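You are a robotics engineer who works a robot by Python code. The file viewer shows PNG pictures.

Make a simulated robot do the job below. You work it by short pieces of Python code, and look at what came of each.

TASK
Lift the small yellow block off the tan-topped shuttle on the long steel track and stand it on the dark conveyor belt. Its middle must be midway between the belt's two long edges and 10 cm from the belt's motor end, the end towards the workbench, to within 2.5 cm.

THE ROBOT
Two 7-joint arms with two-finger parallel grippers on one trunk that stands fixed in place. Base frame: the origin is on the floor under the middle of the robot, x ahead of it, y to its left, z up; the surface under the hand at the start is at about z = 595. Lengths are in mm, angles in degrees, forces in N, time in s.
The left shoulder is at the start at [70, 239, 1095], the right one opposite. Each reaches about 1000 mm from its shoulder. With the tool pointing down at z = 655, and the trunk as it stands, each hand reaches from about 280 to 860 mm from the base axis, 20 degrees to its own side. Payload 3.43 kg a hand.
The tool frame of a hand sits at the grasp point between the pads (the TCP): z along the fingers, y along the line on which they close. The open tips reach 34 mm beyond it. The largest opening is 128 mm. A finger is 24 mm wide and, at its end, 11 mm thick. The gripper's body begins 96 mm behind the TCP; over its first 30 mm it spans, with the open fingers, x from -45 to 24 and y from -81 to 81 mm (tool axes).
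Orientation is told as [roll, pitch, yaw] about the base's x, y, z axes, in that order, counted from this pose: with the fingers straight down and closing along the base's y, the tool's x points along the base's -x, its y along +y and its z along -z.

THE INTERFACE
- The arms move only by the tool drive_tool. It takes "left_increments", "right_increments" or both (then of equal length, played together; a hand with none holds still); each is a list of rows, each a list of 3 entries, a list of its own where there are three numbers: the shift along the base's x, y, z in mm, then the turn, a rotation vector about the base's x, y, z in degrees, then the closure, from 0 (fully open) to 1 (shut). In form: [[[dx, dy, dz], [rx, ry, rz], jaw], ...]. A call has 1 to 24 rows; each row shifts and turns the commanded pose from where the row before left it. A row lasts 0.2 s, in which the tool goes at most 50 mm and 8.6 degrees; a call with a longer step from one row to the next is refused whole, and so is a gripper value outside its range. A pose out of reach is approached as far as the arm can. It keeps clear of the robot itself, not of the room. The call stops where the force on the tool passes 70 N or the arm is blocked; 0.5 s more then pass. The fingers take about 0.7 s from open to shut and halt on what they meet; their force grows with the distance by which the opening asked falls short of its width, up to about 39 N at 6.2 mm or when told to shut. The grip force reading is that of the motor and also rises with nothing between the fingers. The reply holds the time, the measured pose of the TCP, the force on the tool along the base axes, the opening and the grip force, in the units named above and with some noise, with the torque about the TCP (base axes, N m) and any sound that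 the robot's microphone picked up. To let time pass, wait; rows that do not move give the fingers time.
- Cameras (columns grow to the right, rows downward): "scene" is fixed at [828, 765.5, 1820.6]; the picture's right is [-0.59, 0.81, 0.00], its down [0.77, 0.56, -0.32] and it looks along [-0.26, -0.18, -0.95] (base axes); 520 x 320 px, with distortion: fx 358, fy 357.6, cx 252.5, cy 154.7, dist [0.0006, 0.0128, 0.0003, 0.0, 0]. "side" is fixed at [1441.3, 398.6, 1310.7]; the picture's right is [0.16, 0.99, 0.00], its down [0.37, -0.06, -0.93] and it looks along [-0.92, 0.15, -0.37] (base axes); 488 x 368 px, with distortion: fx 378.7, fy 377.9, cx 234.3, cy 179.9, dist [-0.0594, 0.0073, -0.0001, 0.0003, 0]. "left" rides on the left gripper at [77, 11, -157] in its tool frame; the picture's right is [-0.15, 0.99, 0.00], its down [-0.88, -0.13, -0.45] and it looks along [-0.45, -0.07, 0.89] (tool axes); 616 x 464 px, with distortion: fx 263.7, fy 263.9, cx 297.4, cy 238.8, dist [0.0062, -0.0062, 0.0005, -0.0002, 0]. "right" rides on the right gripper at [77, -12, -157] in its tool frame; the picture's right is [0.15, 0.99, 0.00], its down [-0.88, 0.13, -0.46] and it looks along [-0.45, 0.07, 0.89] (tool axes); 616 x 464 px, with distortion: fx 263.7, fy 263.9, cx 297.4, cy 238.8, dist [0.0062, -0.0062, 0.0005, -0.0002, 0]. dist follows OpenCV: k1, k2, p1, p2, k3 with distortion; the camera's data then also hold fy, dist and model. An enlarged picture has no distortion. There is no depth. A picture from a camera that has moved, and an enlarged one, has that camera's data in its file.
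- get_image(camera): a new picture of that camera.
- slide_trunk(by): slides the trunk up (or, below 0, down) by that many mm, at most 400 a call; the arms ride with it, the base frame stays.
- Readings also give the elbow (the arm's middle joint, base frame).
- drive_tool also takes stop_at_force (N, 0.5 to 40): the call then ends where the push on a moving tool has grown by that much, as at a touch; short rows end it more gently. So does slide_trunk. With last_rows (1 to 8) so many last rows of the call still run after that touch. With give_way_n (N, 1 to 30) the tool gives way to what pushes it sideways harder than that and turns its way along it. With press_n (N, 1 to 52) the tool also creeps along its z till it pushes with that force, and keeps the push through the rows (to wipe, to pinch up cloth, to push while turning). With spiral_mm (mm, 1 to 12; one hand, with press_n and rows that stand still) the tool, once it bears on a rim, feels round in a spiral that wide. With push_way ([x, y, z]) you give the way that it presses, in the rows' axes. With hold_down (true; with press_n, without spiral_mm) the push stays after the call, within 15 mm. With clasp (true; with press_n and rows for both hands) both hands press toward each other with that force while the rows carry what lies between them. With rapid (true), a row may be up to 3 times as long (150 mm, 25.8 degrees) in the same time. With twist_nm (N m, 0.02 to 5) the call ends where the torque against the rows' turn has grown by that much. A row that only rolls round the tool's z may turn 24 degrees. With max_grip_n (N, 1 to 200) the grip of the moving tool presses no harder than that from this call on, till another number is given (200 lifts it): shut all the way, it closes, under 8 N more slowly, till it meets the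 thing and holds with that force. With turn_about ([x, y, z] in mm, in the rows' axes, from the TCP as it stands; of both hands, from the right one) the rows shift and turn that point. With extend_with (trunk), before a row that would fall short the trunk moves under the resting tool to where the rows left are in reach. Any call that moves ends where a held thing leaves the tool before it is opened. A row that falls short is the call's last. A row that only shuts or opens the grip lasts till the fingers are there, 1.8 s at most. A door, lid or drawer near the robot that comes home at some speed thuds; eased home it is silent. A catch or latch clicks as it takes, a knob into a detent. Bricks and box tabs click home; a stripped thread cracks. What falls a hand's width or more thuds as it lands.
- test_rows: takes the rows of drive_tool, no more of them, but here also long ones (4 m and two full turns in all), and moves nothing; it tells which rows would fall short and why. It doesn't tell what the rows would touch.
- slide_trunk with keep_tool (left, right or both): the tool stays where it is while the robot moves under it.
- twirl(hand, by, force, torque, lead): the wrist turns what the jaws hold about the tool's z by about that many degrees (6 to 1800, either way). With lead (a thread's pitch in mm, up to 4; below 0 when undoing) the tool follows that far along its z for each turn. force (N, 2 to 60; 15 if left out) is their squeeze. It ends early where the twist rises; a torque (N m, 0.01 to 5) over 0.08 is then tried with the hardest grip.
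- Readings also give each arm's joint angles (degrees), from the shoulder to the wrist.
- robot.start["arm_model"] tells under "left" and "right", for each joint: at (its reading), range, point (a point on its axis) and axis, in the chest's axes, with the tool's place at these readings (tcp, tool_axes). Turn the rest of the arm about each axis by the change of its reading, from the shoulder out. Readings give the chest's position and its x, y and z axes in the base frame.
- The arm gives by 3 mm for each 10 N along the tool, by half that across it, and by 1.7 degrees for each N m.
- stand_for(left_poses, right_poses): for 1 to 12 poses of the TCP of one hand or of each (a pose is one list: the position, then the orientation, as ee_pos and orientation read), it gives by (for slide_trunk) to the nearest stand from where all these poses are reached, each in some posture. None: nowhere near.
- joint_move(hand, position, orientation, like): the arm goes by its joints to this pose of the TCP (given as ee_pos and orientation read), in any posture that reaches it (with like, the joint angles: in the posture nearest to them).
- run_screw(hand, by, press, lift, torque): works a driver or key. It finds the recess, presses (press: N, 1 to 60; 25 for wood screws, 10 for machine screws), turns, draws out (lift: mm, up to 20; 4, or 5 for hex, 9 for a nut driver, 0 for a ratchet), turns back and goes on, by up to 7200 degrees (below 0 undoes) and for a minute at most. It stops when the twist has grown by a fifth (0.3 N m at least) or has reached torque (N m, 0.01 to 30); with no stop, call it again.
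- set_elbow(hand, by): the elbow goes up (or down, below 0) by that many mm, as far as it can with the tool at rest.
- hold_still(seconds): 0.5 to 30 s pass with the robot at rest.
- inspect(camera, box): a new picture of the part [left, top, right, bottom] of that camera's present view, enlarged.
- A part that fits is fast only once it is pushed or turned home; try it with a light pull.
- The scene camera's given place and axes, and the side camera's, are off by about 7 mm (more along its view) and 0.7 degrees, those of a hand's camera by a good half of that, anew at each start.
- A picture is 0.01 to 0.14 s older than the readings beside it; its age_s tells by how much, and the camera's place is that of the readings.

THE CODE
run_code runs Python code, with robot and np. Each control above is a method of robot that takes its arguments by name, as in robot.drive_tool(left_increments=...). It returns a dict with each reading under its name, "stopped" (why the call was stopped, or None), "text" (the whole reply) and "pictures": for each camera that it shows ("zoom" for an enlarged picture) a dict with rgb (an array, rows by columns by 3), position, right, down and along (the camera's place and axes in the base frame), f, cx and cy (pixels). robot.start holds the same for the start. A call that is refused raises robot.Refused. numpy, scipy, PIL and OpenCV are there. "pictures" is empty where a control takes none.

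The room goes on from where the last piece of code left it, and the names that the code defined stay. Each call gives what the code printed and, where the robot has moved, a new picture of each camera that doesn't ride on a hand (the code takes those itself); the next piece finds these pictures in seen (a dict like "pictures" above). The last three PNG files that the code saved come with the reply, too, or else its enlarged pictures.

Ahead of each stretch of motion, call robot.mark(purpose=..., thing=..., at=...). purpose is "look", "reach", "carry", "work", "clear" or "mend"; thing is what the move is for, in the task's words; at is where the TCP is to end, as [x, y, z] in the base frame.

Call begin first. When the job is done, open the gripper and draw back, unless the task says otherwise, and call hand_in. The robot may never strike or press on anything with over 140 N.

Request:
begin()

```text
The code runs in /workdir/runs/start0.
time: 0.0
left_ee_pos: [420.0, 565.8, 1056.1]
left_orientation: [0.0, 0.0, 0.0]
left_force: [-0.7, 0.4, -0.2]
left_ft_torque: [0.01, 0.03, -0.02]
left_grip_width: 127.9
left_grasp_force: 0.1
left_joint angles: [4.4, 109.7, 8.4, 106.7, 112.5, -96.1, 18.7]
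left_elbow: [89.4, 638.8, 1245.6]
right_ee_pos: [603.2, 121.9, 1068.6]
right_orientation: [-0.1, 0.1, 0.0]
right_force: [0.4, 0.0, -0.6]
right_ft_torque: [0.0, -0.01, 0.01]
right_grip_width: 127.8
right_grasp_force: 0.1
right_joint angles: [102.9, -3.7, -74.6, 68.0, -83.1, 108.0, -105.5]
right_elbow: [480.8, -182.2, 1197.0]
trunk travel left (down, up): [-575.0, 365.0]
chest position: [3.8, 2.3, 1094.7]
chest axes: [[1.0, 0.0004, -0.0034], [-0.0004, 1.0, -0.0025], [0.0034, 0.0026, 1.0]]
at 0 s; pictures: scene, side
```

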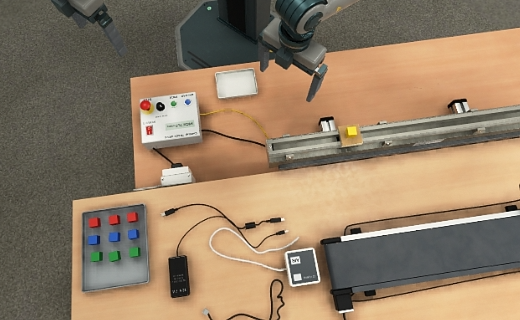

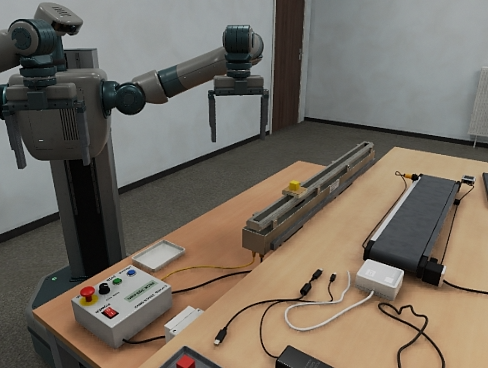

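```python
from PIL import Image
print(robot.start.keys())
print(robot.start['arm_model'])
P={}
for c in ['scene','side','left','right']:
    r=robot.get_image(camera=c)
    P[c]=r['pictures'][c]
    print(c,{k:v for k,v in P[c].items() if k!='rgb'})
def save(p,name,s=1):
    im=Image.fromarray(np.asarray(p['rgb']).astype(np.uint8))
    if s!=1: im=im.resize((int(im.width*s),int(im.height*s)),Image.LANCZOS)
    im.save(name)
save(P['scene'],'scene.png',3);save(P['side'],'side.png',3);save(P['left'],'left.png',2)
```

```text
dict_keys(['stopped', 'text', 'time', 'left_ee_pos', 'left_orientation', 'left_force', 'left_ft_torque', 'left_grip_width', 'left_grasp_force', 'left_joint angles', 'left_elbow', 'right_ee_pos', 'right_orientation', 'right_force', 'right_ft_torque', 'right_grip_width', 'right_grasp_force', 'right_joint angles', 'right_elbow', 'trunk travel left (down, up)', 'chest position', 'chest axes', 'pictures', 'arm_model'])
{'left': {'at': [4.44, 109.68, 8.37, 106.73, 112.51, -96.06, 18.72], 'range': [[-66.0, 170.0], [-23.0, 147.0], [-147.0, 147.0], [2.0, 144.0], [-164.0, 164.0], [-115.0, 115.0], [-172.0, 172.0]], 'point': [[66.3, 160.5, 1.0], [66.3, 236.6, 1.2], [62.7, 357.5, 44.6], [86.4, 638.0, 153.1], [196.1, 632.7, 177.5], [411.7, 559.8, 202.7], [412.0, 560.1, 147.7]], 'axis': [[0.0, -1.0, -0.0025], [0.9967, -0.0002, 0.0809], [0.0273, -0.9407, -0.3381], [0.2204, 0.3355, -0.9159], [-0.9416, 0.3183, -0.11], [-0.3196, -0.9475, -0.0059], [-0.0061, -0.0042, 1.0]], 'slides': [False, False, False, False, False, False, False], 'tcp': [413.1, 560.8, -33.3], 'tool_axes': [[-1.0, -0.0014, -0.0061], [-0.0014, 1.0, 0.0042], [0.0061, 0.0042, -1.0]]}, 'right': {'at': [102.94, -3.68, -74.62, 68.02, -83.14, 107.96, -105.49], 'range': [[-66.0, 170.0], [-23.0, 147.0], [-147.0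, 147.0], [2.0, 144.0], [-164.0, 164.0], [-115.0, 115.0], [-172.0, 172.0]], 'point': [[66.3, -166.1, 0.2], [66.3, -242.2, 0.0], [191.2, -234.1, 29.1], [478.7, -183.6, 105.2], [536.7, -94.8, 142.9], [594.3, 114.7, 214.7], [594.7, 115.0, 159.7]], 'axis': [[0.0, -1.0, -0.0025], [0.2272, 0.0025, -0.9738], [0.9718, 0.0636, 0.2269], [-0.2025, -0.2671, 0.9422], [0.2519, 0.9155, 0.3137], [-0.9637, 0.2668, -0.0047], [0.006, 0.0041, -1.0]], 'slides': [False, False, False, False, False, False, False], 'tcp': [595.8, 115.7, -21.3], 'tool_axes': [[-1.0, -0.0003, -0.006], [-0.0004, 1.0, 0.0041], [0.006, 0.0041, -1.0]]}}
scene {'position': array([ 828. ,  765.5, 1820.6]), 'right': array([-0.5851,  0.811 ,  0.    ]), 'down': array([ 0.7697,  0.5553, -0.3151]), 'along': array([-0.2556, -0.1844, -0.949 ]), 'f': 358.0, 'cx': 252.5, 'cy': 154.7, 'fy': 357.6, 'dist': array([0.0006, 0.0128, 0.0003, 0.    , 0.    ]), 'model': 'radial', 'age_s': 0.03}
side {'position': array([1441.3,  398.6, 1310.7]), 'right': array([0.1581, 0.9874, 0.    ]), 'down': array([ 0.3692, -0.0591, -0.9275]), 'along': array([-0.9158,  0.1466, -0.3739]), 'f': 378.7, 'cx': 234.3, 'cy': 179.9, 'fy': 377.9, 'dist': array([-0.0594,  0.0073, -0.0001,  0.0003,  0.    ]), 'model': 'radial', 'age_s': 0.031}
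left {'position': array([ 342.3,  578.3, 1214.6]), 'right': array([ 1.439e-01,  9.896e-01, -5.000e-04]), 'down': array([ 0.8817, -0.128 ,  0.4541]), 'along': array([ 0.4493, -0.0658, -0.891 ]), 'f': 263.7, 'cx': 297.4, 'cy': 238.8, 'fy': 263.9, 'dist': array([ 0.0062, -0.0062,  0.0005, -0.0002,  0.    ]), 'model': 'radial', 'age_s': 0.027}
right {'position': array([ 525. ,  109.5, 1225.9]), 'right': array([-0.1473,  0.9891,  0.    ]), 'down': array([0.8808, 0.1311, 0.4551]), 'along': array([ 0.45  ,  0.0671, -0.8905]), 'f': 263.7, 'cx': 297.4, 'cy': 238.8, 'fy': 263.9, 'dist': array([ 0.0062, -0.0062,  0.0005, -0.0002,  0.    ]), 'model': 'radial', 'age_s': 0.035}
at 0 s; pictures: scene.png, side.png, left.png
```

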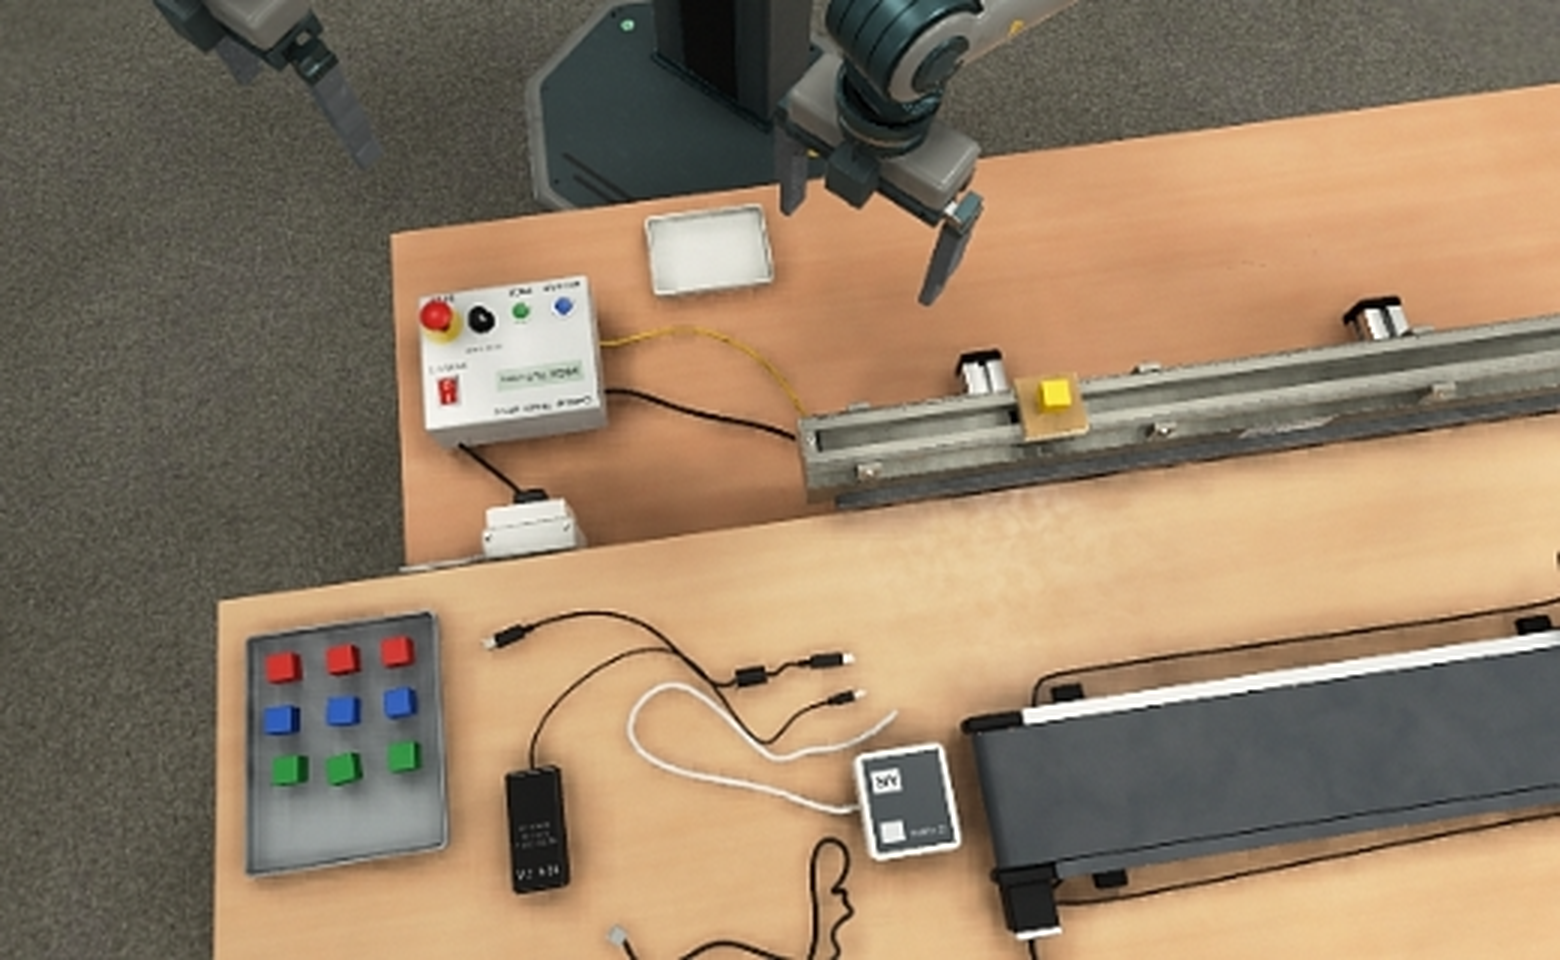

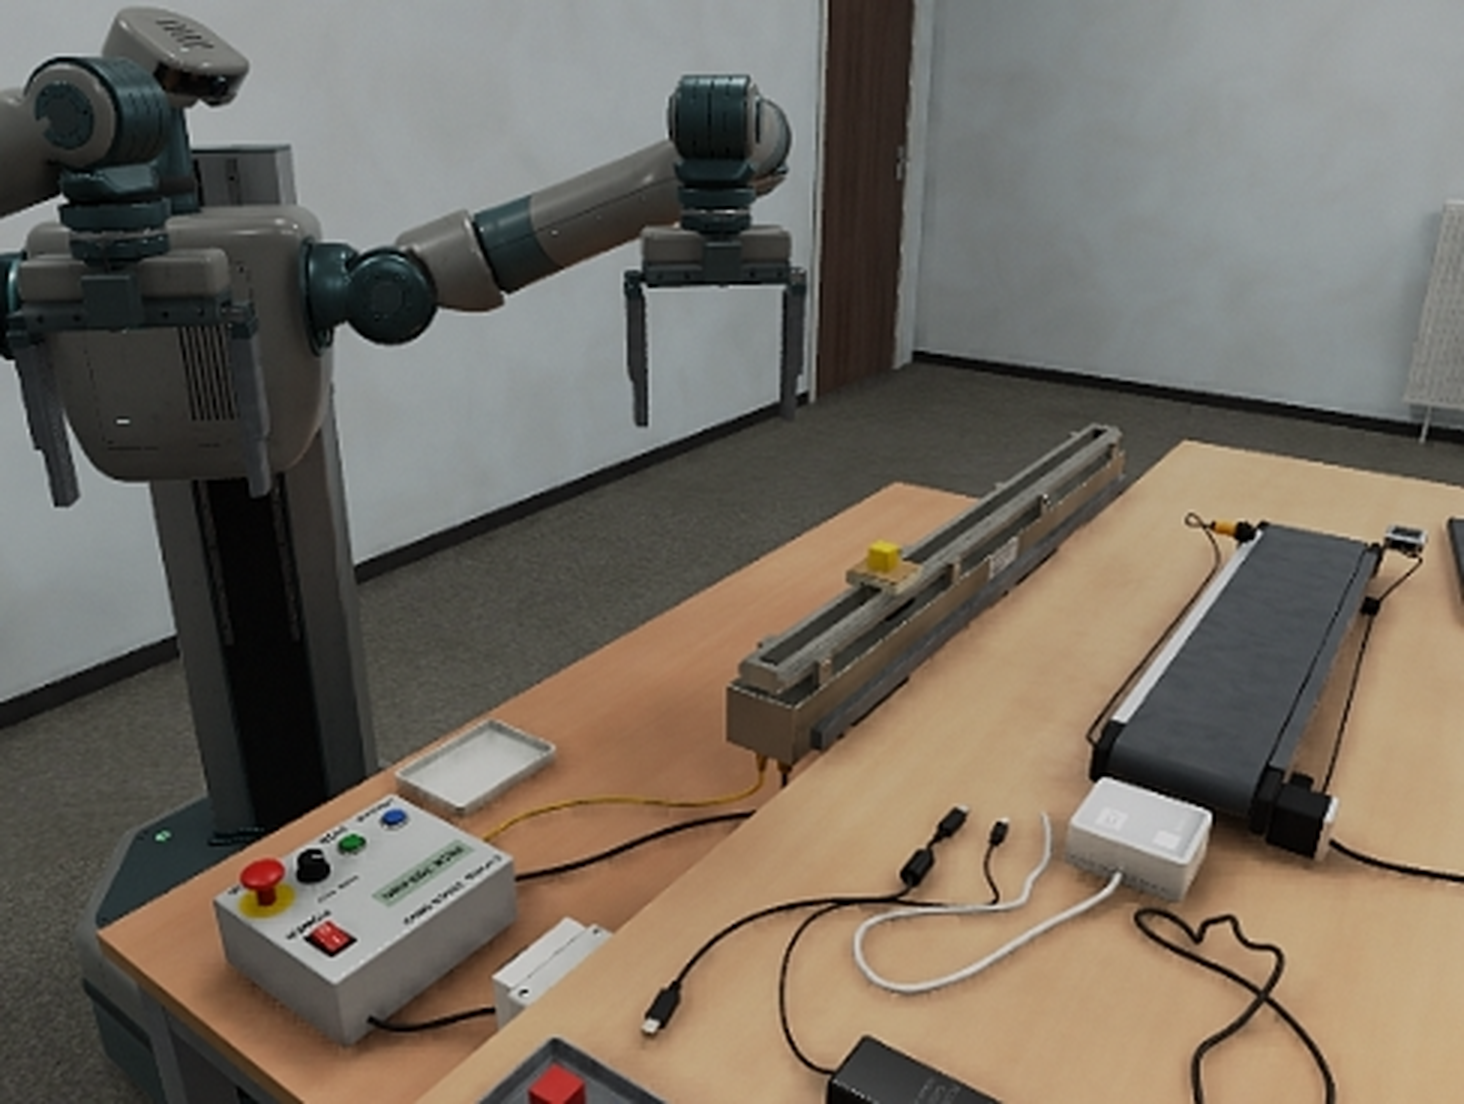

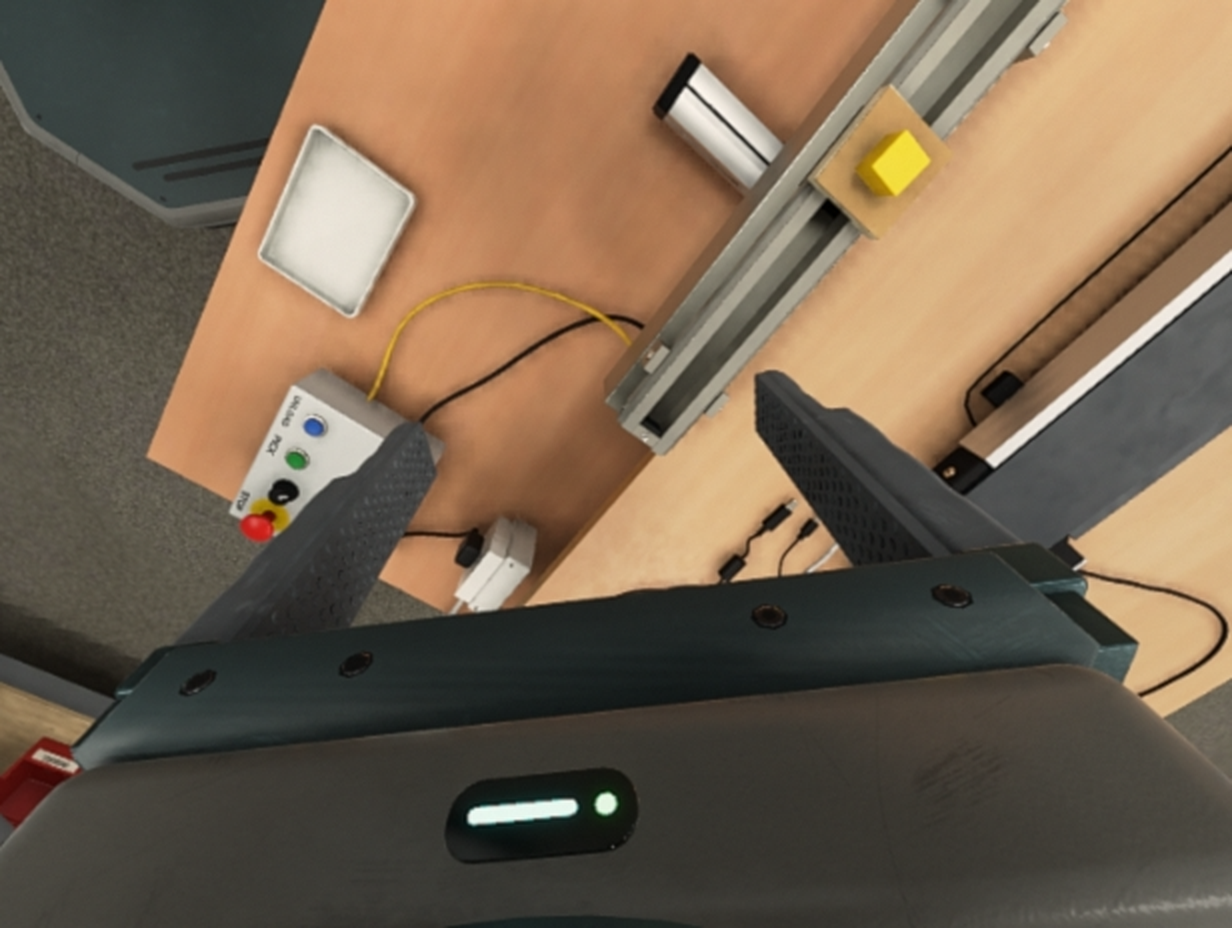

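```python
Z={}
def zoom(cam,box,name):
    r=robot.inspect(camera=cam,box=box)
    p=r['pictures']['zoom']; Z[name]=p
    print(name,p['rgb'].shape,{k:v for k,v in p.items() if k!='rgb'})
    save(p,name+'.png'); return p
zoom('scene',[322,107,382,157],'sc_b')
zoom('side',[264,162,324,212],'si_b')
zoom('left',[395,35,495,125],'l_b')
```

```text
sc_b (321, 520, 3) {'position': array([ 828. ,  765.5, 1820.6]), 'right': array([-0.5851,  0.811 ,  0.    ]), 'down': array([ 0.7697,  0.5553, -0.3151]), 'along': array([-0.2556, -0.1844, -0.949 ]), 'f': 2297.6, 'cx': -378.6, 'cy': 306.4, 'age_s': 0.03}
si_b (372, 488, 3) {'position': array([1441.3,  398.6, 1310.7]), 'right': array([0.1581, 0.9874, 0.    ]), 'down': array([ 0.3692, -0.0591, -0.9275]), 'along': array([-0.9158,  0.1466, -0.3739]), 'f': 2804.5, 'cx': -199.5, 'cy': 133.4, 'age_s': 0.031}
l_b (462, 616, 3) {'position': array([ 342.3,  578.3, 1214.6]), 'right': array([ 1.439e-01,  9.896e-01, -5.000e-04]), 'down': array([ 0.8817, -0.128 ,  0.4541]), 'along': array([ 0.4493, -0.0658, -0.891 ]), 'f': 1345.2, 'cx': -446.2, 'cy': 1041.8, 'age_s': 0.027}
at 0 s; pictures: sc_b.png, si_b.png, l_b.png
```

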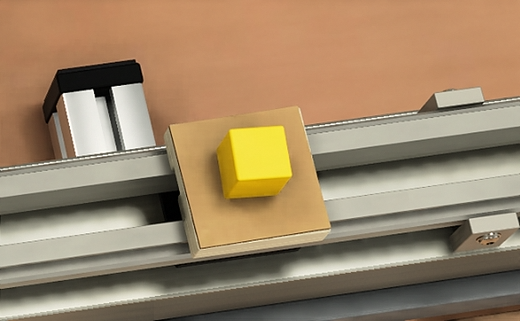

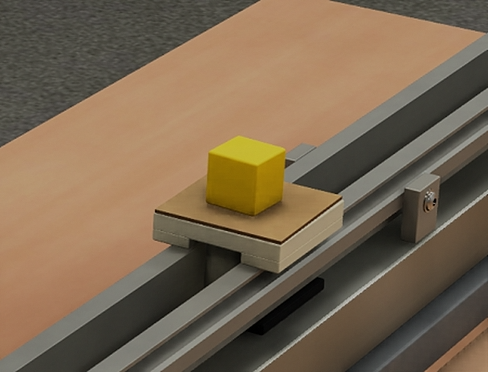

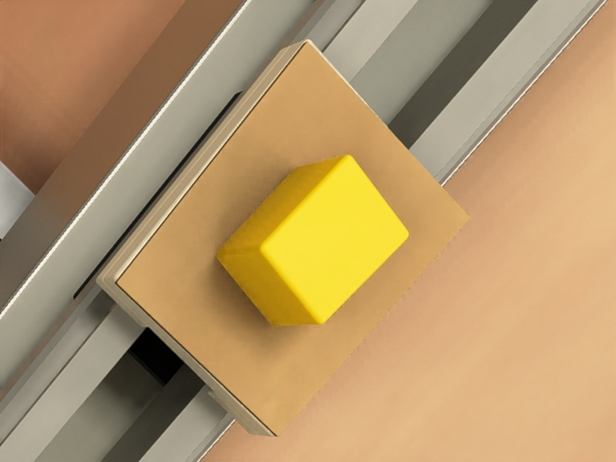

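```python
import cv2
def ray(p,uv):
    u,v=uv
    fy=p.get('fy',p['f'])
    if p.get('dist') is not None:
        K=np.array([[p['f'],0,p['cx']],[0,fy,p['cy']],[0,0,1.]])
        x,y=cv2.undistortPoints(np.array([[[u,v]]],float),K,np.asarray(p['dist'],float))[0,0]
    else: x,y=(u-p['cx'])/p['f'],(v-p['cy'])/fy
    d=x*np.asarray(p['right'])+y*np.asarray(p['down'])+np.asarray(p['along'])
    return np.asarray(p['position'],float),d/np.linalg.norm(d)
def tri(obs):
    A=np.zeros((3,3));b=np.zeros(3);R=[ray(p,uv) for p,uv in obs]
    for o,d in R:
        M=np.eye(3)-np.outer(d,d);A+=M;b+=M@o
    X=np.linalg.solve(A,b)
    return X,[round(float(np.linalg.norm(np.cross(X-o,d))),1) for o,d in R]
def onz(p,uv,z):
    o,d=ray(p,uv);return o+d*(z-o[2])/d[2]
def proj(p,X):
    q=np.asarray(X,float)-p['position'];x,y,z=q@p['right'],q@p['down'],q@p['along']
    if p.get('dist') is not None:
        K=np.array([[p['f'],0,p['cx']],[0,p.get('fy',p['f']),p['cy']],[0,0,1.]])
        return cv2.projectPoints(np.array([[x,y,z]]),np.zeros(3),np.zeros(3),K,np.asarray(p['dist'],float))[0][0,0]
    return np.array([p['cx']+p['f']*x/z,p['cy']+p.get('fy',p['f'])*y/z])
np.set_printoptions(precision=1,suppress=True)
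C=[((229,128),(208,152),(260,249)),((284,125),(240,136),(349,155)),((292,176),(285,150),(409,235)),((238,181),(256,166),(320,323))]
for a,b,c in C:
    print(tri([(Z['sc_b'],a),(Z['si_b'],b),(Z['l_b'],c)]),tri([(Z['sc_b'],a),(Z['si_b'],b)]),tri([(Z['si_b'],b),(Z['l_b'],c)]))
zoom('scene',[305,210,425,320],'sc_c')
zoom('side',[350,215,455,300],'si_c')
zoom('left',[450,110,616,310],'l_c')
```

```text
(array([339.4, 752.3, 843.1]), [7.5, 5.0, 6.1]) (array([330.6, 755.5, 838.2]), [4.3, 4.3]) (array([344.4, 752.4, 841.3]), [3.3, 3.3])
(array([322.9, 771.9, 842.4]), [7.5, 4.9, 6.4]) (array([314.4, 775.4, 838.1]), [4.3, 4.3]) (array([327.9, 771.8, 840.8]), [3.6, 3.6])
(array([341.8, 787.5, 842.2]), [6.9, 4.2, 5.8]) (array([333.7, 790.7, 837.9]), [3.7, 3.7]) (array([346.5, 787.3, 840.8]), [3.0, 3.0])
(array([358.1, 768.7, 842.4]), [6.6, 4.4, 5.7]) (array([350.6, 771.9, 838.4]), [3.7, 3.7]) (array([362.6, 768.5, 840.9]), [3.3, 3.3])
sc_c (321, 520, 3) {'position': array([ 828. ,  765.5, 1820.6]), 'right': array([-0.6,  0.8,  0. ]), 'down': array([ 0.8,  0.6, -0.3]), 'along': array([-0.3, -0.2, -0.9]), 'f': 1044.8, 'cx': -68.1, 'cy': -161.5, 'age_s': 0.03}
si_c (372, 488, 3) {'position': array([1441.3,  398.6, 1310.7]), 'right': array([0.2, 1. , 0. ]), 'down': array([ 0.4, -0.1, -0.9]), 'along': array([-0.9,  0.1, -0.4]), 'f': 1599.3, 'cx': -480.2, 'cy': -149.4, 'age_s': 0.031}
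l_c (462, 616, 3) {'position': array([ 342.3,  578.3, 1214.6]), 'right': array([ 0.1,  1. , -0. ]), 'down': array([ 0.9, -0.1,  0.5]), 'along': array([ 0.4, -0.1, -0.9]), 'f': 605.1, 'cx': -135.5, 'cy': 298.3, 'age_s': 0.027}
at 0 s; pictures: sc_c.png, si_c.png, l_c.png
```

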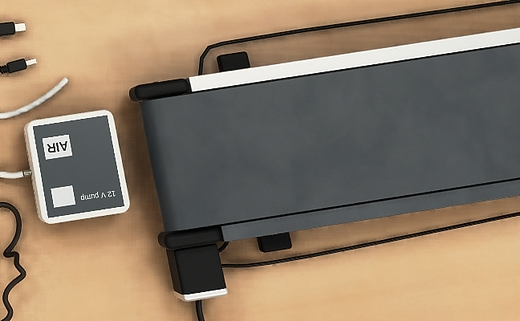

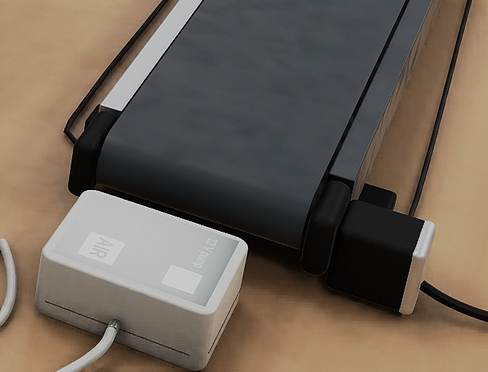

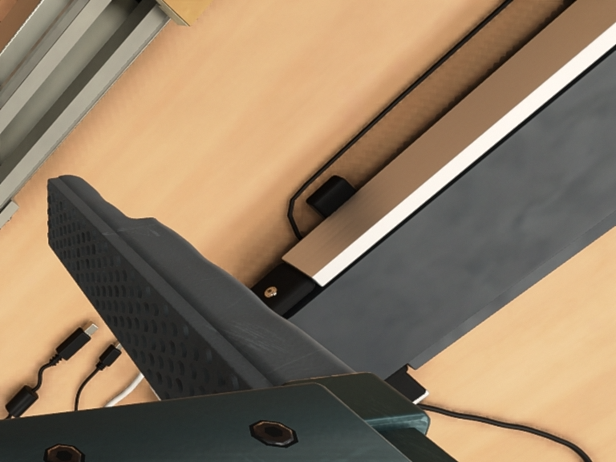

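```python
for a,b,c in [((192,92),(122,111),(323,287)),((189,78),(100,106),(312,278)),((224,240),(352,182),(414,370)),((221,226),(331,176),(407,365))]:
    print(tri([(Z['sc_c'],a),(Z['si_c'],b),(Z['l_c'],c)]),tri([(Z['sc_c'],a),(Z['si_c'],b)]),tri([(Z['si_c'],b),(Z['l_c'],c)]))
save(P['right'],'right.png',2)
zoom('side',[195,60,285,150],'si_h')
zoom('scene',[245,20,345,110],'sc_h')
```

```text
(array([611.5, 923.6, 765.2]), [4.5, 4.4, 2.8]) (array([608.9, 925.8, 763.2]), [4.0, 4.0]) (array([614.6, 924.9, 764.2]), [2.4, 2.4])
(array([601.8, 913.9, 764.4]), [4.6, 4.2, 3.1]) (array([598.6, 916.4, 761.7]), [3.7, 3.7]) (array([605.2, 914.8, 763.4]), [2.3, 2.3])
(array([ 709.6, 1019.7,  764.6]), [3.8, 4.1, 1.9]) (array([ 708.3, 1021.2,  763.8]), [3.8, 3.8]) (array([ 712. , 1021.4,  763.9]), [2.2, 2.2])
(array([ 701.6, 1010.9,  765.4]), [4.7, 4.4, 2.1]) (array([ 699.4, 1013. ,  763.2]), [4.2, 4.2]) (array([ 704.8, 1012.6,  764.6]), [1.8, 1.8])
si_h (372, 488, 3) {'position': array([1441.3,  398.6, 1310.7]), 'right': array([0.2, 1. , 0. ]), 'down': array([ 0.4, -0.1, -0.9]), 'along': array([-0.9,  0.1, -0.4]), 'f': 1549.9, 'cx': 220.5, 'cy': 495.0, 'age_s': 0.031}
sc_h (321, 520, 3) {'position': array([ 828. ,  765.5, 1820.6]), 'right': array([-0.6,  0.8,  0. ]), 'down': array([ 0.8,  0.6, -0.3]), 'along': array([-0.3, -0.2, -0.9]), 'f': 1275.8, 'cx': 108.5, 'cy': 480.3, 'age_s': 0.03}
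at 0 s; pictures: right.png, si_h.png, sc_h.png
```

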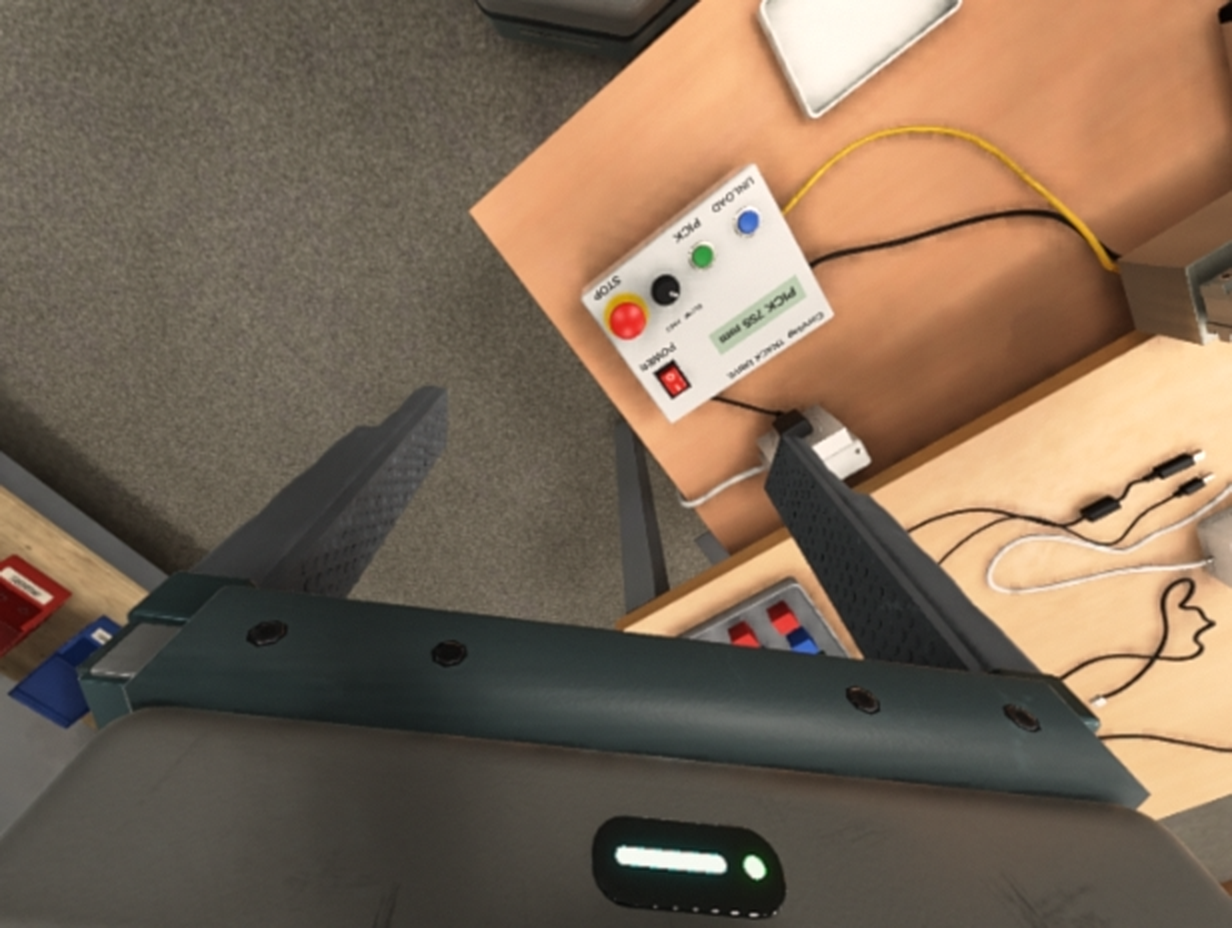

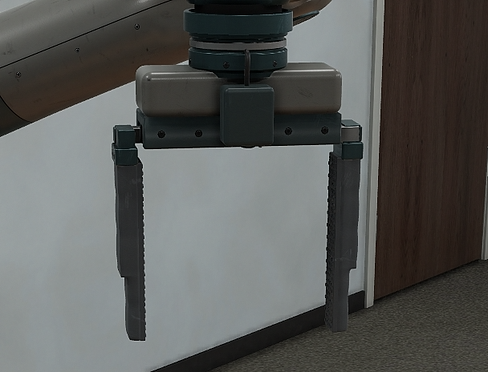

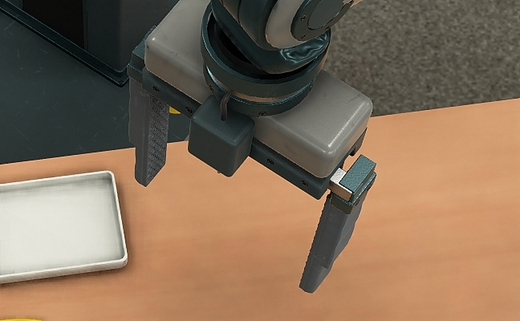

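```python
from scipy.spatial.transform import Rotation as Rot
R0=np.array([[-1,0,0],[0,1,0],[0,0,-1.]]).T
def Rtool(az,tilt,flip=False):
    R=Rot.from_euler('z',az,degrees=True)*Rot.from_euler('y',-tilt,degrees=True)
    if flip: R=R*Rot.from_euler('z',180,degrees=True)
    return R
def rpy(R): return R.as_euler('xyz',degrees=True).tolist()
# belt geometry from scene
for uv in [(192,92),(519,45),(221,226),(519,180)]: print(uv,onz(Z['sc_c'],uv,765))
for uv in [(141,103),(163,229),(128,93),(158,240)]: print(uv,onz(Z['sc_c'],uv,742))
for flip in (False,True):
  for tilt in (40,45,50,55,60,65,70):
    for az in (54,):
        R=Rtool(az,tilt,flip); z=R.apply([0,0,-1])
        pos=np.array([621,1005,785])-18*z
        try:
            r=robot.stand_for(left_poses=[list(pos)+rpy(R)])
            print(flip,tilt,az,pos,r['text'])
        except Exception as e: print(e)
```

```text
(192, 92) [607.2 922.2 765. ]
(519, 45) [ 376.8 1163.3  765. ]
(221, 226) [ 697.2 1009.1  765. ]
(519, 180) [ 494.1 1219.9  765. ]
(141, 103) [641.5 889.7 742. ]
(163, 229) [729.6 970.3 742. ]
(128, 93) [640.9 873.9 742. ]
(158, 240) [740.9 971.6 742. ]
False 40 54 [614.2 995.6 798.8] by: None
False 45 54 [613.5 994.7 797.7] by: None
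False 50 54 [612.9 993.8 796.6] by: None
False 55 54 [612.3 993.1 795.3] by: None
False 60 54 [611.8 992.4 794. ] by: -100.0
False 65 54 [611.4 991.8 792.6] by: -200.0
False 70 54 [611.1 991.3 791.2] by: -200.0
True 40 54 [614.2 995.6 798.8] by: None
True 45 54 [613.5 994.7 797.7] by: None
True 50 54 [612.9 993.8 796.6] by: None
True 55 54 [612.3 993.1 795.3] by: None
True 60 54 [611.8 992.4 794. ] by: -100.0
True 65 54 [611.4 991.8 792.6] by: -200.0
True 70 54 [611.1 991.3 791.2] by: -200.0
at 0 s; pictures: scene, side
```

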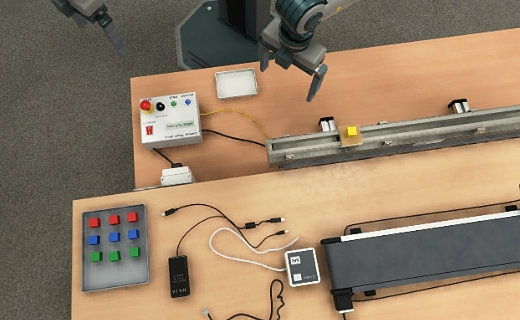

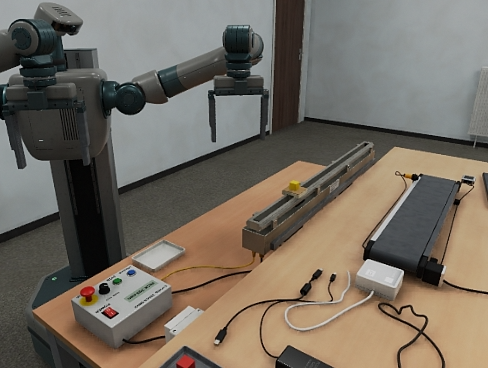

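```python
AM=robot.start['arm_model']['left']
q0=np.array(AM['at']);PT=np.array(AM['point']);AX=np.array(AM['axis']);AX/=np.linalg.norm(AX,axis=1)[:,None];RG=np.array(AM['range'])
CH=np.array(robot.start['chest position']);CA=np.array(robot.start['chest axes']).T
def fk(q,dz=0,ch=None):
    R=np.eye(3);t=np.zeros(3);pts=[]
    for i in range(7):
        pts.append(R@PT[i]+t)
        Ri=Rot.from_rotvec(AX[i]*np.radians(q[i]-q0[i])).as_matrix()
        t=R@(PT[i]-Ri@PT[i])+t;R=R@Ri
    tcp=R@np.array(AM['tcp'])+t;T=R@np.array(AM['tool_axes']).T
    c=(CH if ch is None else ch)+[0,0,dz]
    return CA@tcp+c,CA@T,np.array(pts)@CA.T+c
print(fk(q0))
from scipy.optimize import least_squares
def ik(pos,R,dz,qi,w=0.02):
    Tt=R.as_matrix()@R0
    def f(q):
        p,T,_=fk(q,dz)
        return np.r_[p-pos,5*np.degrees(Rot.from_matrix(T@Tt.T).as_rotvec()),w*(q-qi)]
    s=least_squares(f,np.clip(qi,RG[:,0]+1,RG[:,1]-1),bounds=(RG[:,0],RG[:,1]))
    return s.x,np.linalg.norm(s.fun[:6])
for e in (2,5,10,15,20,30,40):
    q=q0.copy();q[3]=e;_,_,p=fk(q);print(e,np.linalg.norm(p[5]-p[1]))
S=fk(q0)[2][1]
for tilt in (55,60,65,70,75):
    R=Rtool(54,tilt); z=R.apply([0,0,-1]);pos=np.array([621,1005,785])-18*z
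    W=pos-241*z
    print(tilt,W,[round(np.linalg.norm(W-S-[0,0,d])) for d in (0,-50,-100,-150,-200)])
```

```text
(array([ 416.6,  563.2, 1058.6]), array([[-1., -0.,  0.],
       [-0.,  1.,  0.],
       [-0.,  0., -1.]]), array([[  70. ,  162.8, 1095.1],
       [  70. ,  238.9, 1095.1],
       [  66.5,  359.9, 1138.2],
       [  90.5,  640.7, 1245.9],
       [ 200.3,  635.5, 1270. ],
       [ 416. ,  562.8, 1294.6],
       [ 416.1,  562.9, 1239.6]]))
2 766.1098426449621
5 767.2141502840353
10 767.9025438318225
15 767.1498459117374
20 764.9575445537743
30 756.2743799325425
40 741.9220573617788
55 [496.3 833.4 933.6] [749, 740, 734, 732, 732]
60 [489.2 823.5 914.5] [742, 731, 724, 720, 720]
65 [483.  815.1 894.5] [737, 725, 716, 711, 709]
70 [477.9 808.1 873.6] [734, 721, 711, 704, 701]
75 [474.  802.6 852. ] [735, 720, 708, 700, 695]
at 0 s; pictures: none, as the robot has not moved
```

```python
def rows_for(p0,Rs,way,jaw=0):
    rows=[];p=np.array(p0,float);R=Rs
    for pos,Rn in way:
        rows.append([(np.array(pos)-p).tolist(),np.degrees((Rn*R.inv()).as_rotvec()).tolist(),jaw]);p=np.array(pos,float);R=Rn
    return rows
p0=np.array(robot.start['left_ee_pos']);Rs=Rot.from_euler('xyz',robot.start['left_orientation'],degrees=True)
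B=np.array([343,770,836.]);G=np.array([619,1003,784.])
for flip in (False,True):
  for tilt in (50,55,60,65):
    Ra=Rtool(40.5,tilt,flip);Rb=Rtool(54,tilt,flip)
    za=Ra.apply([0,0,-1]);zb=Rb.apply([0,0,-1])
    g=B-22*za;pl=G-22*zb
    way=[(g-40*za+[0,0,50],Ra),(g,Ra),(g+[0,0,50],Ra),(pl+[0,0,60],Rb),(pl,Rb)]
    try:
        r=robot.test_rows(left_increments=rows_for(p0,Rs,way));print(flip,tilt,r['text'])
    except Exception as e: print(flip,tilt,e)
```

```text
False 50 every row is in reach
False 55 every row is in reach
False 60 every row is in reach
False 65 every row is in reach
True 50 every row is in reach
True 55 every row is in reach
True 60 every row is in reach
True 65 every row is in reach
at 0 s; pictures: scene, side
```

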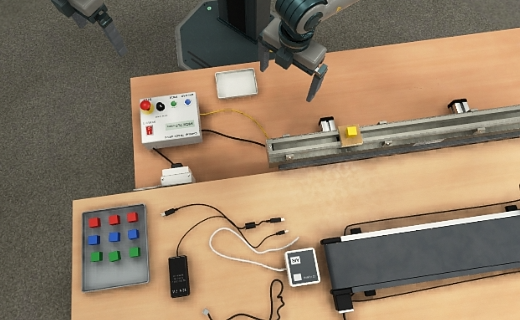

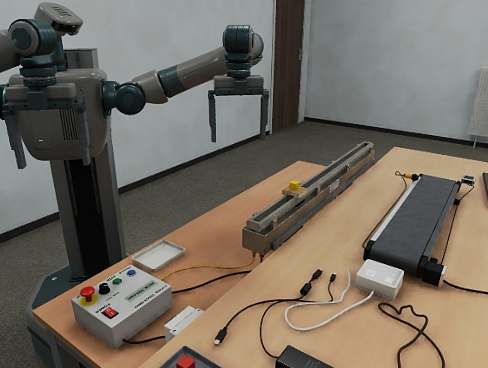

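```python
for tilt in (45,50,55,60):
  for ex in (0,10,20,30):
    Ra=Rtool(40.5,tilt);Rb=Rtool(54,tilt)
    za=Ra.apply([0,0,-1]);zb=Rb.apply([0,0,-1])
    g=B-22*za;pl=G-22*zb+ex*np.array([.588,.809,0])
    way=[(g-40*za+[0,0,50],Ra),(g,Ra),(g+[0,0,50],Ra),(pl+[0,0,60],Rb),(pl,Rb)]
    r=robot.test_rows(left_increments=rows_for(p0,Rs,way));print(tilt,ex,r['text'][:200])
zoom('left',[360,175,470,290],'l_f1')
zoom('left',[120,200,240,325],'l_f2')
zoom('scene',[90,5,140,65],'sc_f')
```

```text
45 0 every row is in reach
45 10 left hand would fall short: row 4, 5 (row 4: the arm is stretched; short by 5.0 mm and 0.0 degrees; the last pose is in reach with the trunk moved by -100.0 mm; with extend_with the robot looks for a 
45 20 left hand would fall short: row 4, 5 (row 4: the arm is stretched; short by 14.0 mm and 0.0 degrees; no clear posture reaches the last pose from here; with extend_with the robot looks for a place from
45 30 left hand would fall short: row 4, 5 (row 4: the arm is stretched; short by 24.0 mm and 1.0 degrees; no clear posture reaches the last pose from here; with extend_with the robot looks for a place from
50 0 every row is in reach
50 10 every row is in reach
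50 20 left hand would fall short: row 5 (row 5: the arm is stretched; short by 40.0 mm and 0.0 degrees; the last pose is in reach with the trunk moved by -50.0 mm; with extend_with the robot looks for a pla
50 30 left hand would fall short: row 4, 5 (row 4: the arm is stretched; short by 10.0 mm and 0.0 degrees; no clear posture reaches the last pose from here; with extend_with the robot looks for a place from
55 0 every row is in reach
55 10 every row is in reach
55 20 every row is in reach
55 30 left hand would fall short: row 5 (row 5: the arm is stretched; short by 37.0 mm and 0.0 degrees; the last pose is in reach with the trunk moved by -50.0 mm; with extend_with the robot looks for a pla
60 0 every row is in reach
60 10 every row is in reach
60 20 every row is in reach
60 30 every row is in reach
l_f1 (462, 616, 3) {'position': array([ 342.3,  578.3, 1214.6]), 'right': array([ 0.1,  1. , -0. ]), 'down': array([ 0.9, -0.1,  0.5]), 'along': array([ 0.4, -0.1, -0.9]), 'f': 1061.3, 'cx': -165.1, 'cy': 256.3, 'age_s': 0.027}
l_f2 (462, 616, 3) {'position': array([ 342.3,  578.3, 1214.6]), 'right': array([ 0.1,  1. , -0. ]), 'down': array([ 0.9, -0.1,  0.5]), 'along': array([ 0.4, -0.1, -0.9]), 'f': 975.8, 'cx': 741.5, 'cy': 143.5, 'age_s': 0.027}
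sc_f (321, 520, 3) {'position': array([ 828. ,  765.5, 1820.6]), 'right': array([-0.6,  0.8,  0. ]), 'down': array([ 0.8,  0.6, -0.3]), 'along': array([-0.3, -0.2, -0.9]), 'f': 1913.6, 'cx': 994.2, 'cy': 800.6, 'age_s': 0.03}
at 0 s; pictures: scene, side, l_f1.png, l_f2.png, sc_f.png
```

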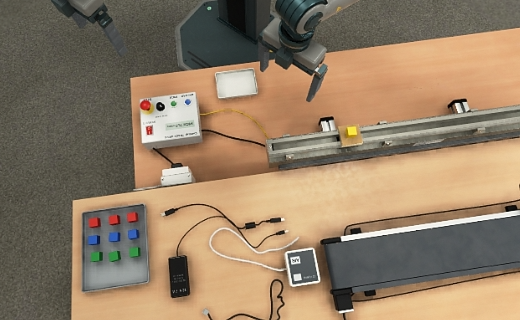

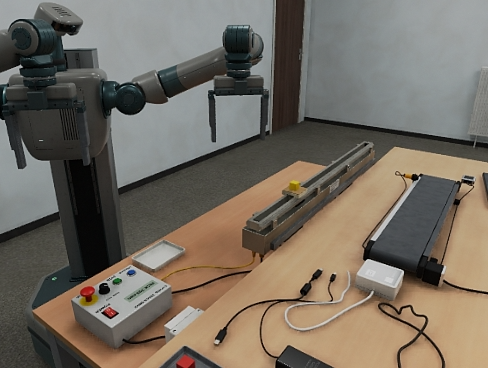

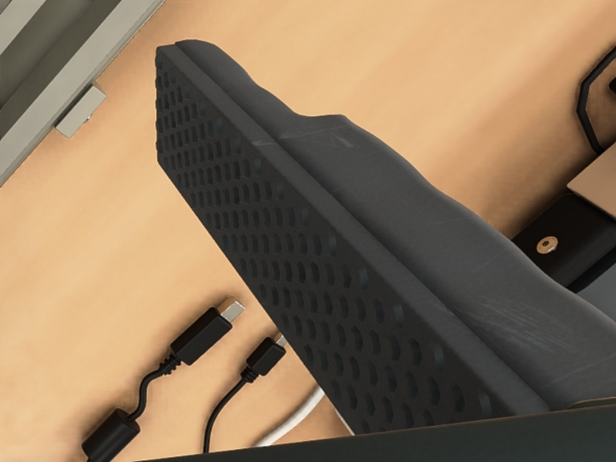

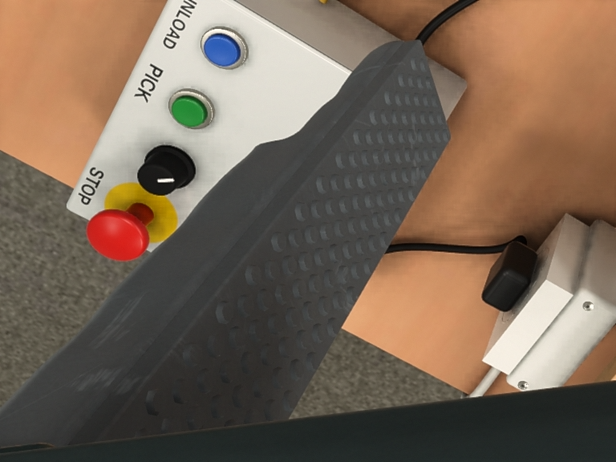

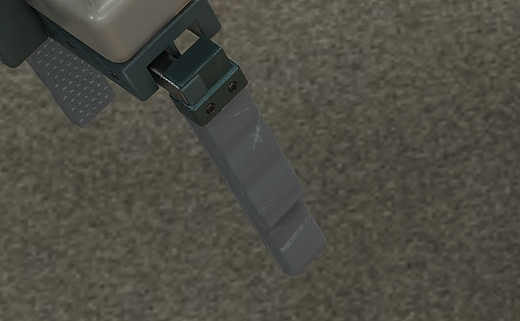

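```python
def toolpts(rd,pts,hand='left'):
    T=Rot.from_euler('xyz',rd[hand+'_orientation'],degrees=True).as_matrix()@R0
    return np.array(rd[hand+'_ee_pos'])+np.array(pts,float)@T.T
tips=[[12,64,34],[-12,64,34],[12,-64,34],[-12,-64,34],[-12,75,34],[-12,-75,34]]
for t,X in zip(tips,toolpts(robot.start,tips)):
    print(t,X,proj(Z['l_f1'],X),proj(Z['l_f2'],X),proj(Z['si_h'],X),proj(Z['sc_h'],X))
for t,X in zip(tips,toolpts(robot.start,tips,'right')): print(t,proj(Z['sc_f'],X),proj(P['side'],X))
zoom('scene',[130,60,270,160],'sc_k')
zoom('side',[62,230,202,350],'si_k')
zoom('right',[270,0,490,220],'r_k')
```

```text
[12, 64, 34] [ 408.   629.8 1022.1] [159.8  62.6] [1040.3  -34.6] [313.  313.4] [303.  269.6]
[-12, 64, 34] [ 432.   629.8 1022.1] [160.6 180.3] [1041.    73.7] [320.4 322.6] [284.1 294.8]
[12, -64, 34] [ 408.   501.8 1022.1] [-505.8  154.9] [428.2  50.2] [131.4 321.2] [153.  175.8]
[-12, -64, 34] [ 432.   501.8 1022.1] [-472.   263.5] [459.4 150.1] [135.2 330.7] [133.6 199.7]
[-12, 75, 34] [ 432.   640.8 1022.1] [217.4 172.9] [1093.2   66.8] [336.  321.9] [297.4 303.2]
[-12, -75, 34] [ 432.   490.8 1022.1] [-524.   270.3] [411.5 156.4] [118.9 331.4] [121.  191.8]
[12, 64, 34] [299.7 263.2] [ 82.5 160. ]
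[-12, 64, 34] [265.4 298.6] [ 80.2 163.5]
[12, -64, 34] [105.  131.3] [ 24. 163.]
[-12, -64, 34] [ 70.3 165. ] [ 20.1 166.7]
[-12, 75, 34] [282.6 310.4] [ 85.3 163.3]
[-12, -75, 34] [ 54.  153.8] [ 14.9 166.9]
sc_k (321, 520, 3) {'position': array([ 828. ,  765.5, 1820.6]), 'right': array([-0.6,  0.8,  0. ]), 'down': array([ 0.8,  0.6, -0.3]), 'along': array([-0.3, -0.2, -0.9]), 'f': 1147.9, 'cx': 428.2, 'cy': 304.0, 'age_s': 0.03}
si_k (372, 488, 3) {'position': array([1441.3,  398.6, 1310.7]), 'right': array([0.2, 1. , 0. ]), 'down': array([ 0.4, -0.1, -0.9]), 'along': array([-0.9,  0.1, -0.4]), 'f': 1132.9, 'cx': 556.6, 'cy': -150.5, 'age_s': 0.031}
r_k (462, 616, 3) {'position': array([ 525. ,  109.5, 1225.9]), 'right': array([-0.1,  1. ,  0. ]), 'down': array([0.9, 0.1, 0.5]), 'along': array([ 0.5,  0.1, -0.9]), 'f': 551.1, 'cx': 134.3, 'cy': 501.1, 'age_s': 0.035}
at 0 s; pictures: sc_k.png, si_k.png, r_k.png
```

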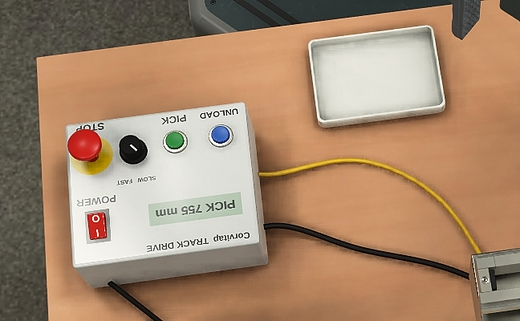

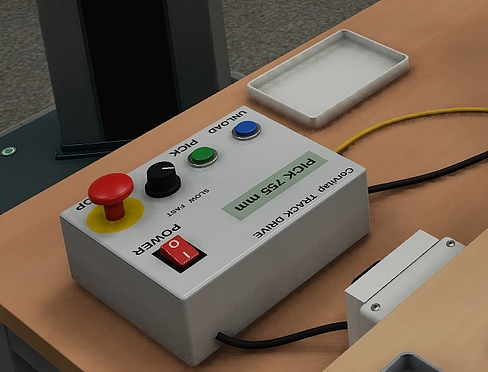

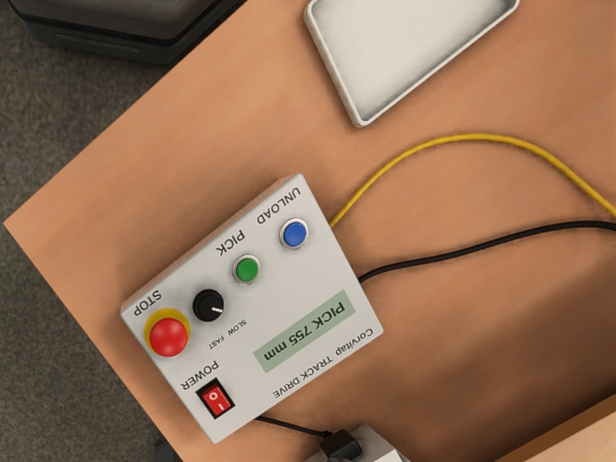

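```python
for k in P: Z[k]=P[k]
def camof(n):
    return {'sc':'scene','si':'side','l':'left','r':'right'}.get(n.split('_')[0],n)
LM={
'blue':[('sc_k',(220.5,134)),('si_k',(246,127.5)),('r_k',(294.5,234)),('l_f2',(221.5,48))],
'green':[('sc_k',(174.5,140.5)),('si_k',(203.5,154.5)),('r_k',(246,269)),('l_f2',(188.5,109))],
'red':[('sc_k',(84,145)),('si_k',(110.5,187)),('r_k',(168,337)),('l_f2',(117,235))],
'tc':[('sc_k',(36,57)),('r_k',(4,223)),('left',(73.2,227.8)),('side',(32,311))]}
for i,(a,b,c) in enumerate(C): LM['b%d'%i]=[('sc_b',a),('si_b',b),('l_b',c)]
for i,(a,b,c) in enumerate([((192,92),(122,111),(323,287)),((189,78),(100,106),(312,278)),((224,240),(352,182),(414,370)),((221,226),(331,176),(407,365))]): LM['c%d'%i]=[('sc_c',a),('si_c',b),('l_c',c)]
LM['s0']=[('sc_b',(169,125)),('si_b',(155,209)),('l_b',(118,283))]
LM['s1']=[('sc_b',(298,107)),('l_b',(308,42))]
LM['s2']=[('sc_b',(330,228)),('si_b',(341,197)),('l_b',(470,217))]
LM['s3']=[('sc_b',(200,248)),('si_b',(280,242)),('l_b',(277,435))]
TIP=[('left',robot.start,[12,64,34],'l_f1',(157,46)),('left',robot.start,[-12,64,34],'l_f1',(158,162)),('left',robot.start,[12,-64,34],'l_f2',(419,39)),('left',robot.start,[-12,-64,34],'l_f2',(451,137)),
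('left',robot.start,[-12,64,34],'si_h',(332,332)),('left',robot.start,[12,64,34],'si_h',(325,323)),('left',robot.start,[-12,-64,34],'si_h',(146,340)),
('left',robot.start,[-12,64,34],'sc_h',(299,287)),('left',robot.start,[-12,-64,34],'sc_h',(146,186)),('left',robot.start,[12,-64,34],'sc_h',(165,163)),
('right',robot.start,[-12,75,34],'sc_f',(297,277)),('right',robot.start,[-12,-64,34],'sc_f',(82,127))]
CAMS=['scene','side','left','right']
def corr(n,x):
    p=dict(Z[n]);i=CAMS.index(camof(n));d=x[6*i:6*i+6]
    M=np.array([p['right'],p['down'],p['along']],float).T
    p['position']=p['position']+M@d[:3];M=M@Rot.from_rotvec(np.radians(d[3:])).as_matrix()
    p['right'],p['down'],p['along']=M.T;return p
def BA():
    names=list(LM);X0=[tri([(Z[n],uv) for n,uv in LM[k]])[0] for k in names]
    def f(x):
        r=[]
        for i,c in enumerate(CAMS):
            s=1 if i<2 else .55
            r+=list(x[6*i:6*i+6]/(s*np.array([4,4,7,.4,.4,.4])))
        cc={}
        def g(n):
            if n not in cc: cc[n]=corr(n,x)
            return cc[n]
        for j,k in enumerate(names):
            X=x[24+3*j:27+3*j]
            for n,uv in LM[k]: r+=list((proj(g(n),X)-uv)/1.2)
        for h,rd,t,n,uv in TIP:
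            X=toolpts(rd,[t],h)[0];p=g(n)
            r+=list((proj(p,X)-uv)/(1.0*p['f']/np.linalg.norm(X-p['position'])+1))
        return np.array(r)
    s=least_squares(f,np.r_[np.zeros(24),np.ravel(X0)],loss='soft_l1')
    print('cams',s.x[:24].reshape(4,6),'rms',np.sqrt(np.mean(s.fun**2)),'max',np.abs(s.fun).max())
    return s.x[:24],{k:s.x[24+3*j:27+3*j] for j,k in enumerate(names)},s
xc,L,s=BA()
for k in L: print(k,L[k])
print(s.fun[-24:])
```

```text
cams [[-2.  -0.8 11.6 -0.5 -0.3 -1. ]
 [-1.7 -1.1  2.4  0.3 -0.3 -0.1]
 [ 0.9  2.6  0.6 -0.1  0.1 -0. ]
 [-4.2 -1.3 -3.6  0.2 -0.3 -0.2]] rms 0.5292894690662409 max 2.433029870293697
blue [511.7 245.  675.6]
green [546.9 209.6 674.9]
red [614.3 146.9 698.6]
tc [544.3 -31.8 596.7]
b0 [347.  745.1 852.6]
b1 [331.  763.6 852.3]
b2 [349.1 779.4 851.9]
b3 [364.7 761.3 851.6]
c0 [612.  917.4 773.8]
c1 [602.6 907.5 772.9]
c2 [ 707.9 1013.3  772.8]
c3 [ 700.3 1004.7  773.4]
s0 [349.6 721.7 828.1]
s1 [305.7 764.2 826.7]
s2 [347.6 807.3 827.3]
s3 [391.1 765.1 827.3]
[-0.6  0.1 -0.6  0.6  0.3 -0.5  0.2  0.  -0.1 -0.1 -0.3 -0.2  0.1 -0.1
 -0.1 -0.5  0.6  0.3  1.1 -0.1 -0.8  0.3  0.  -0.1]
at 0 s; pictures: none, as the robot has not moved
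```

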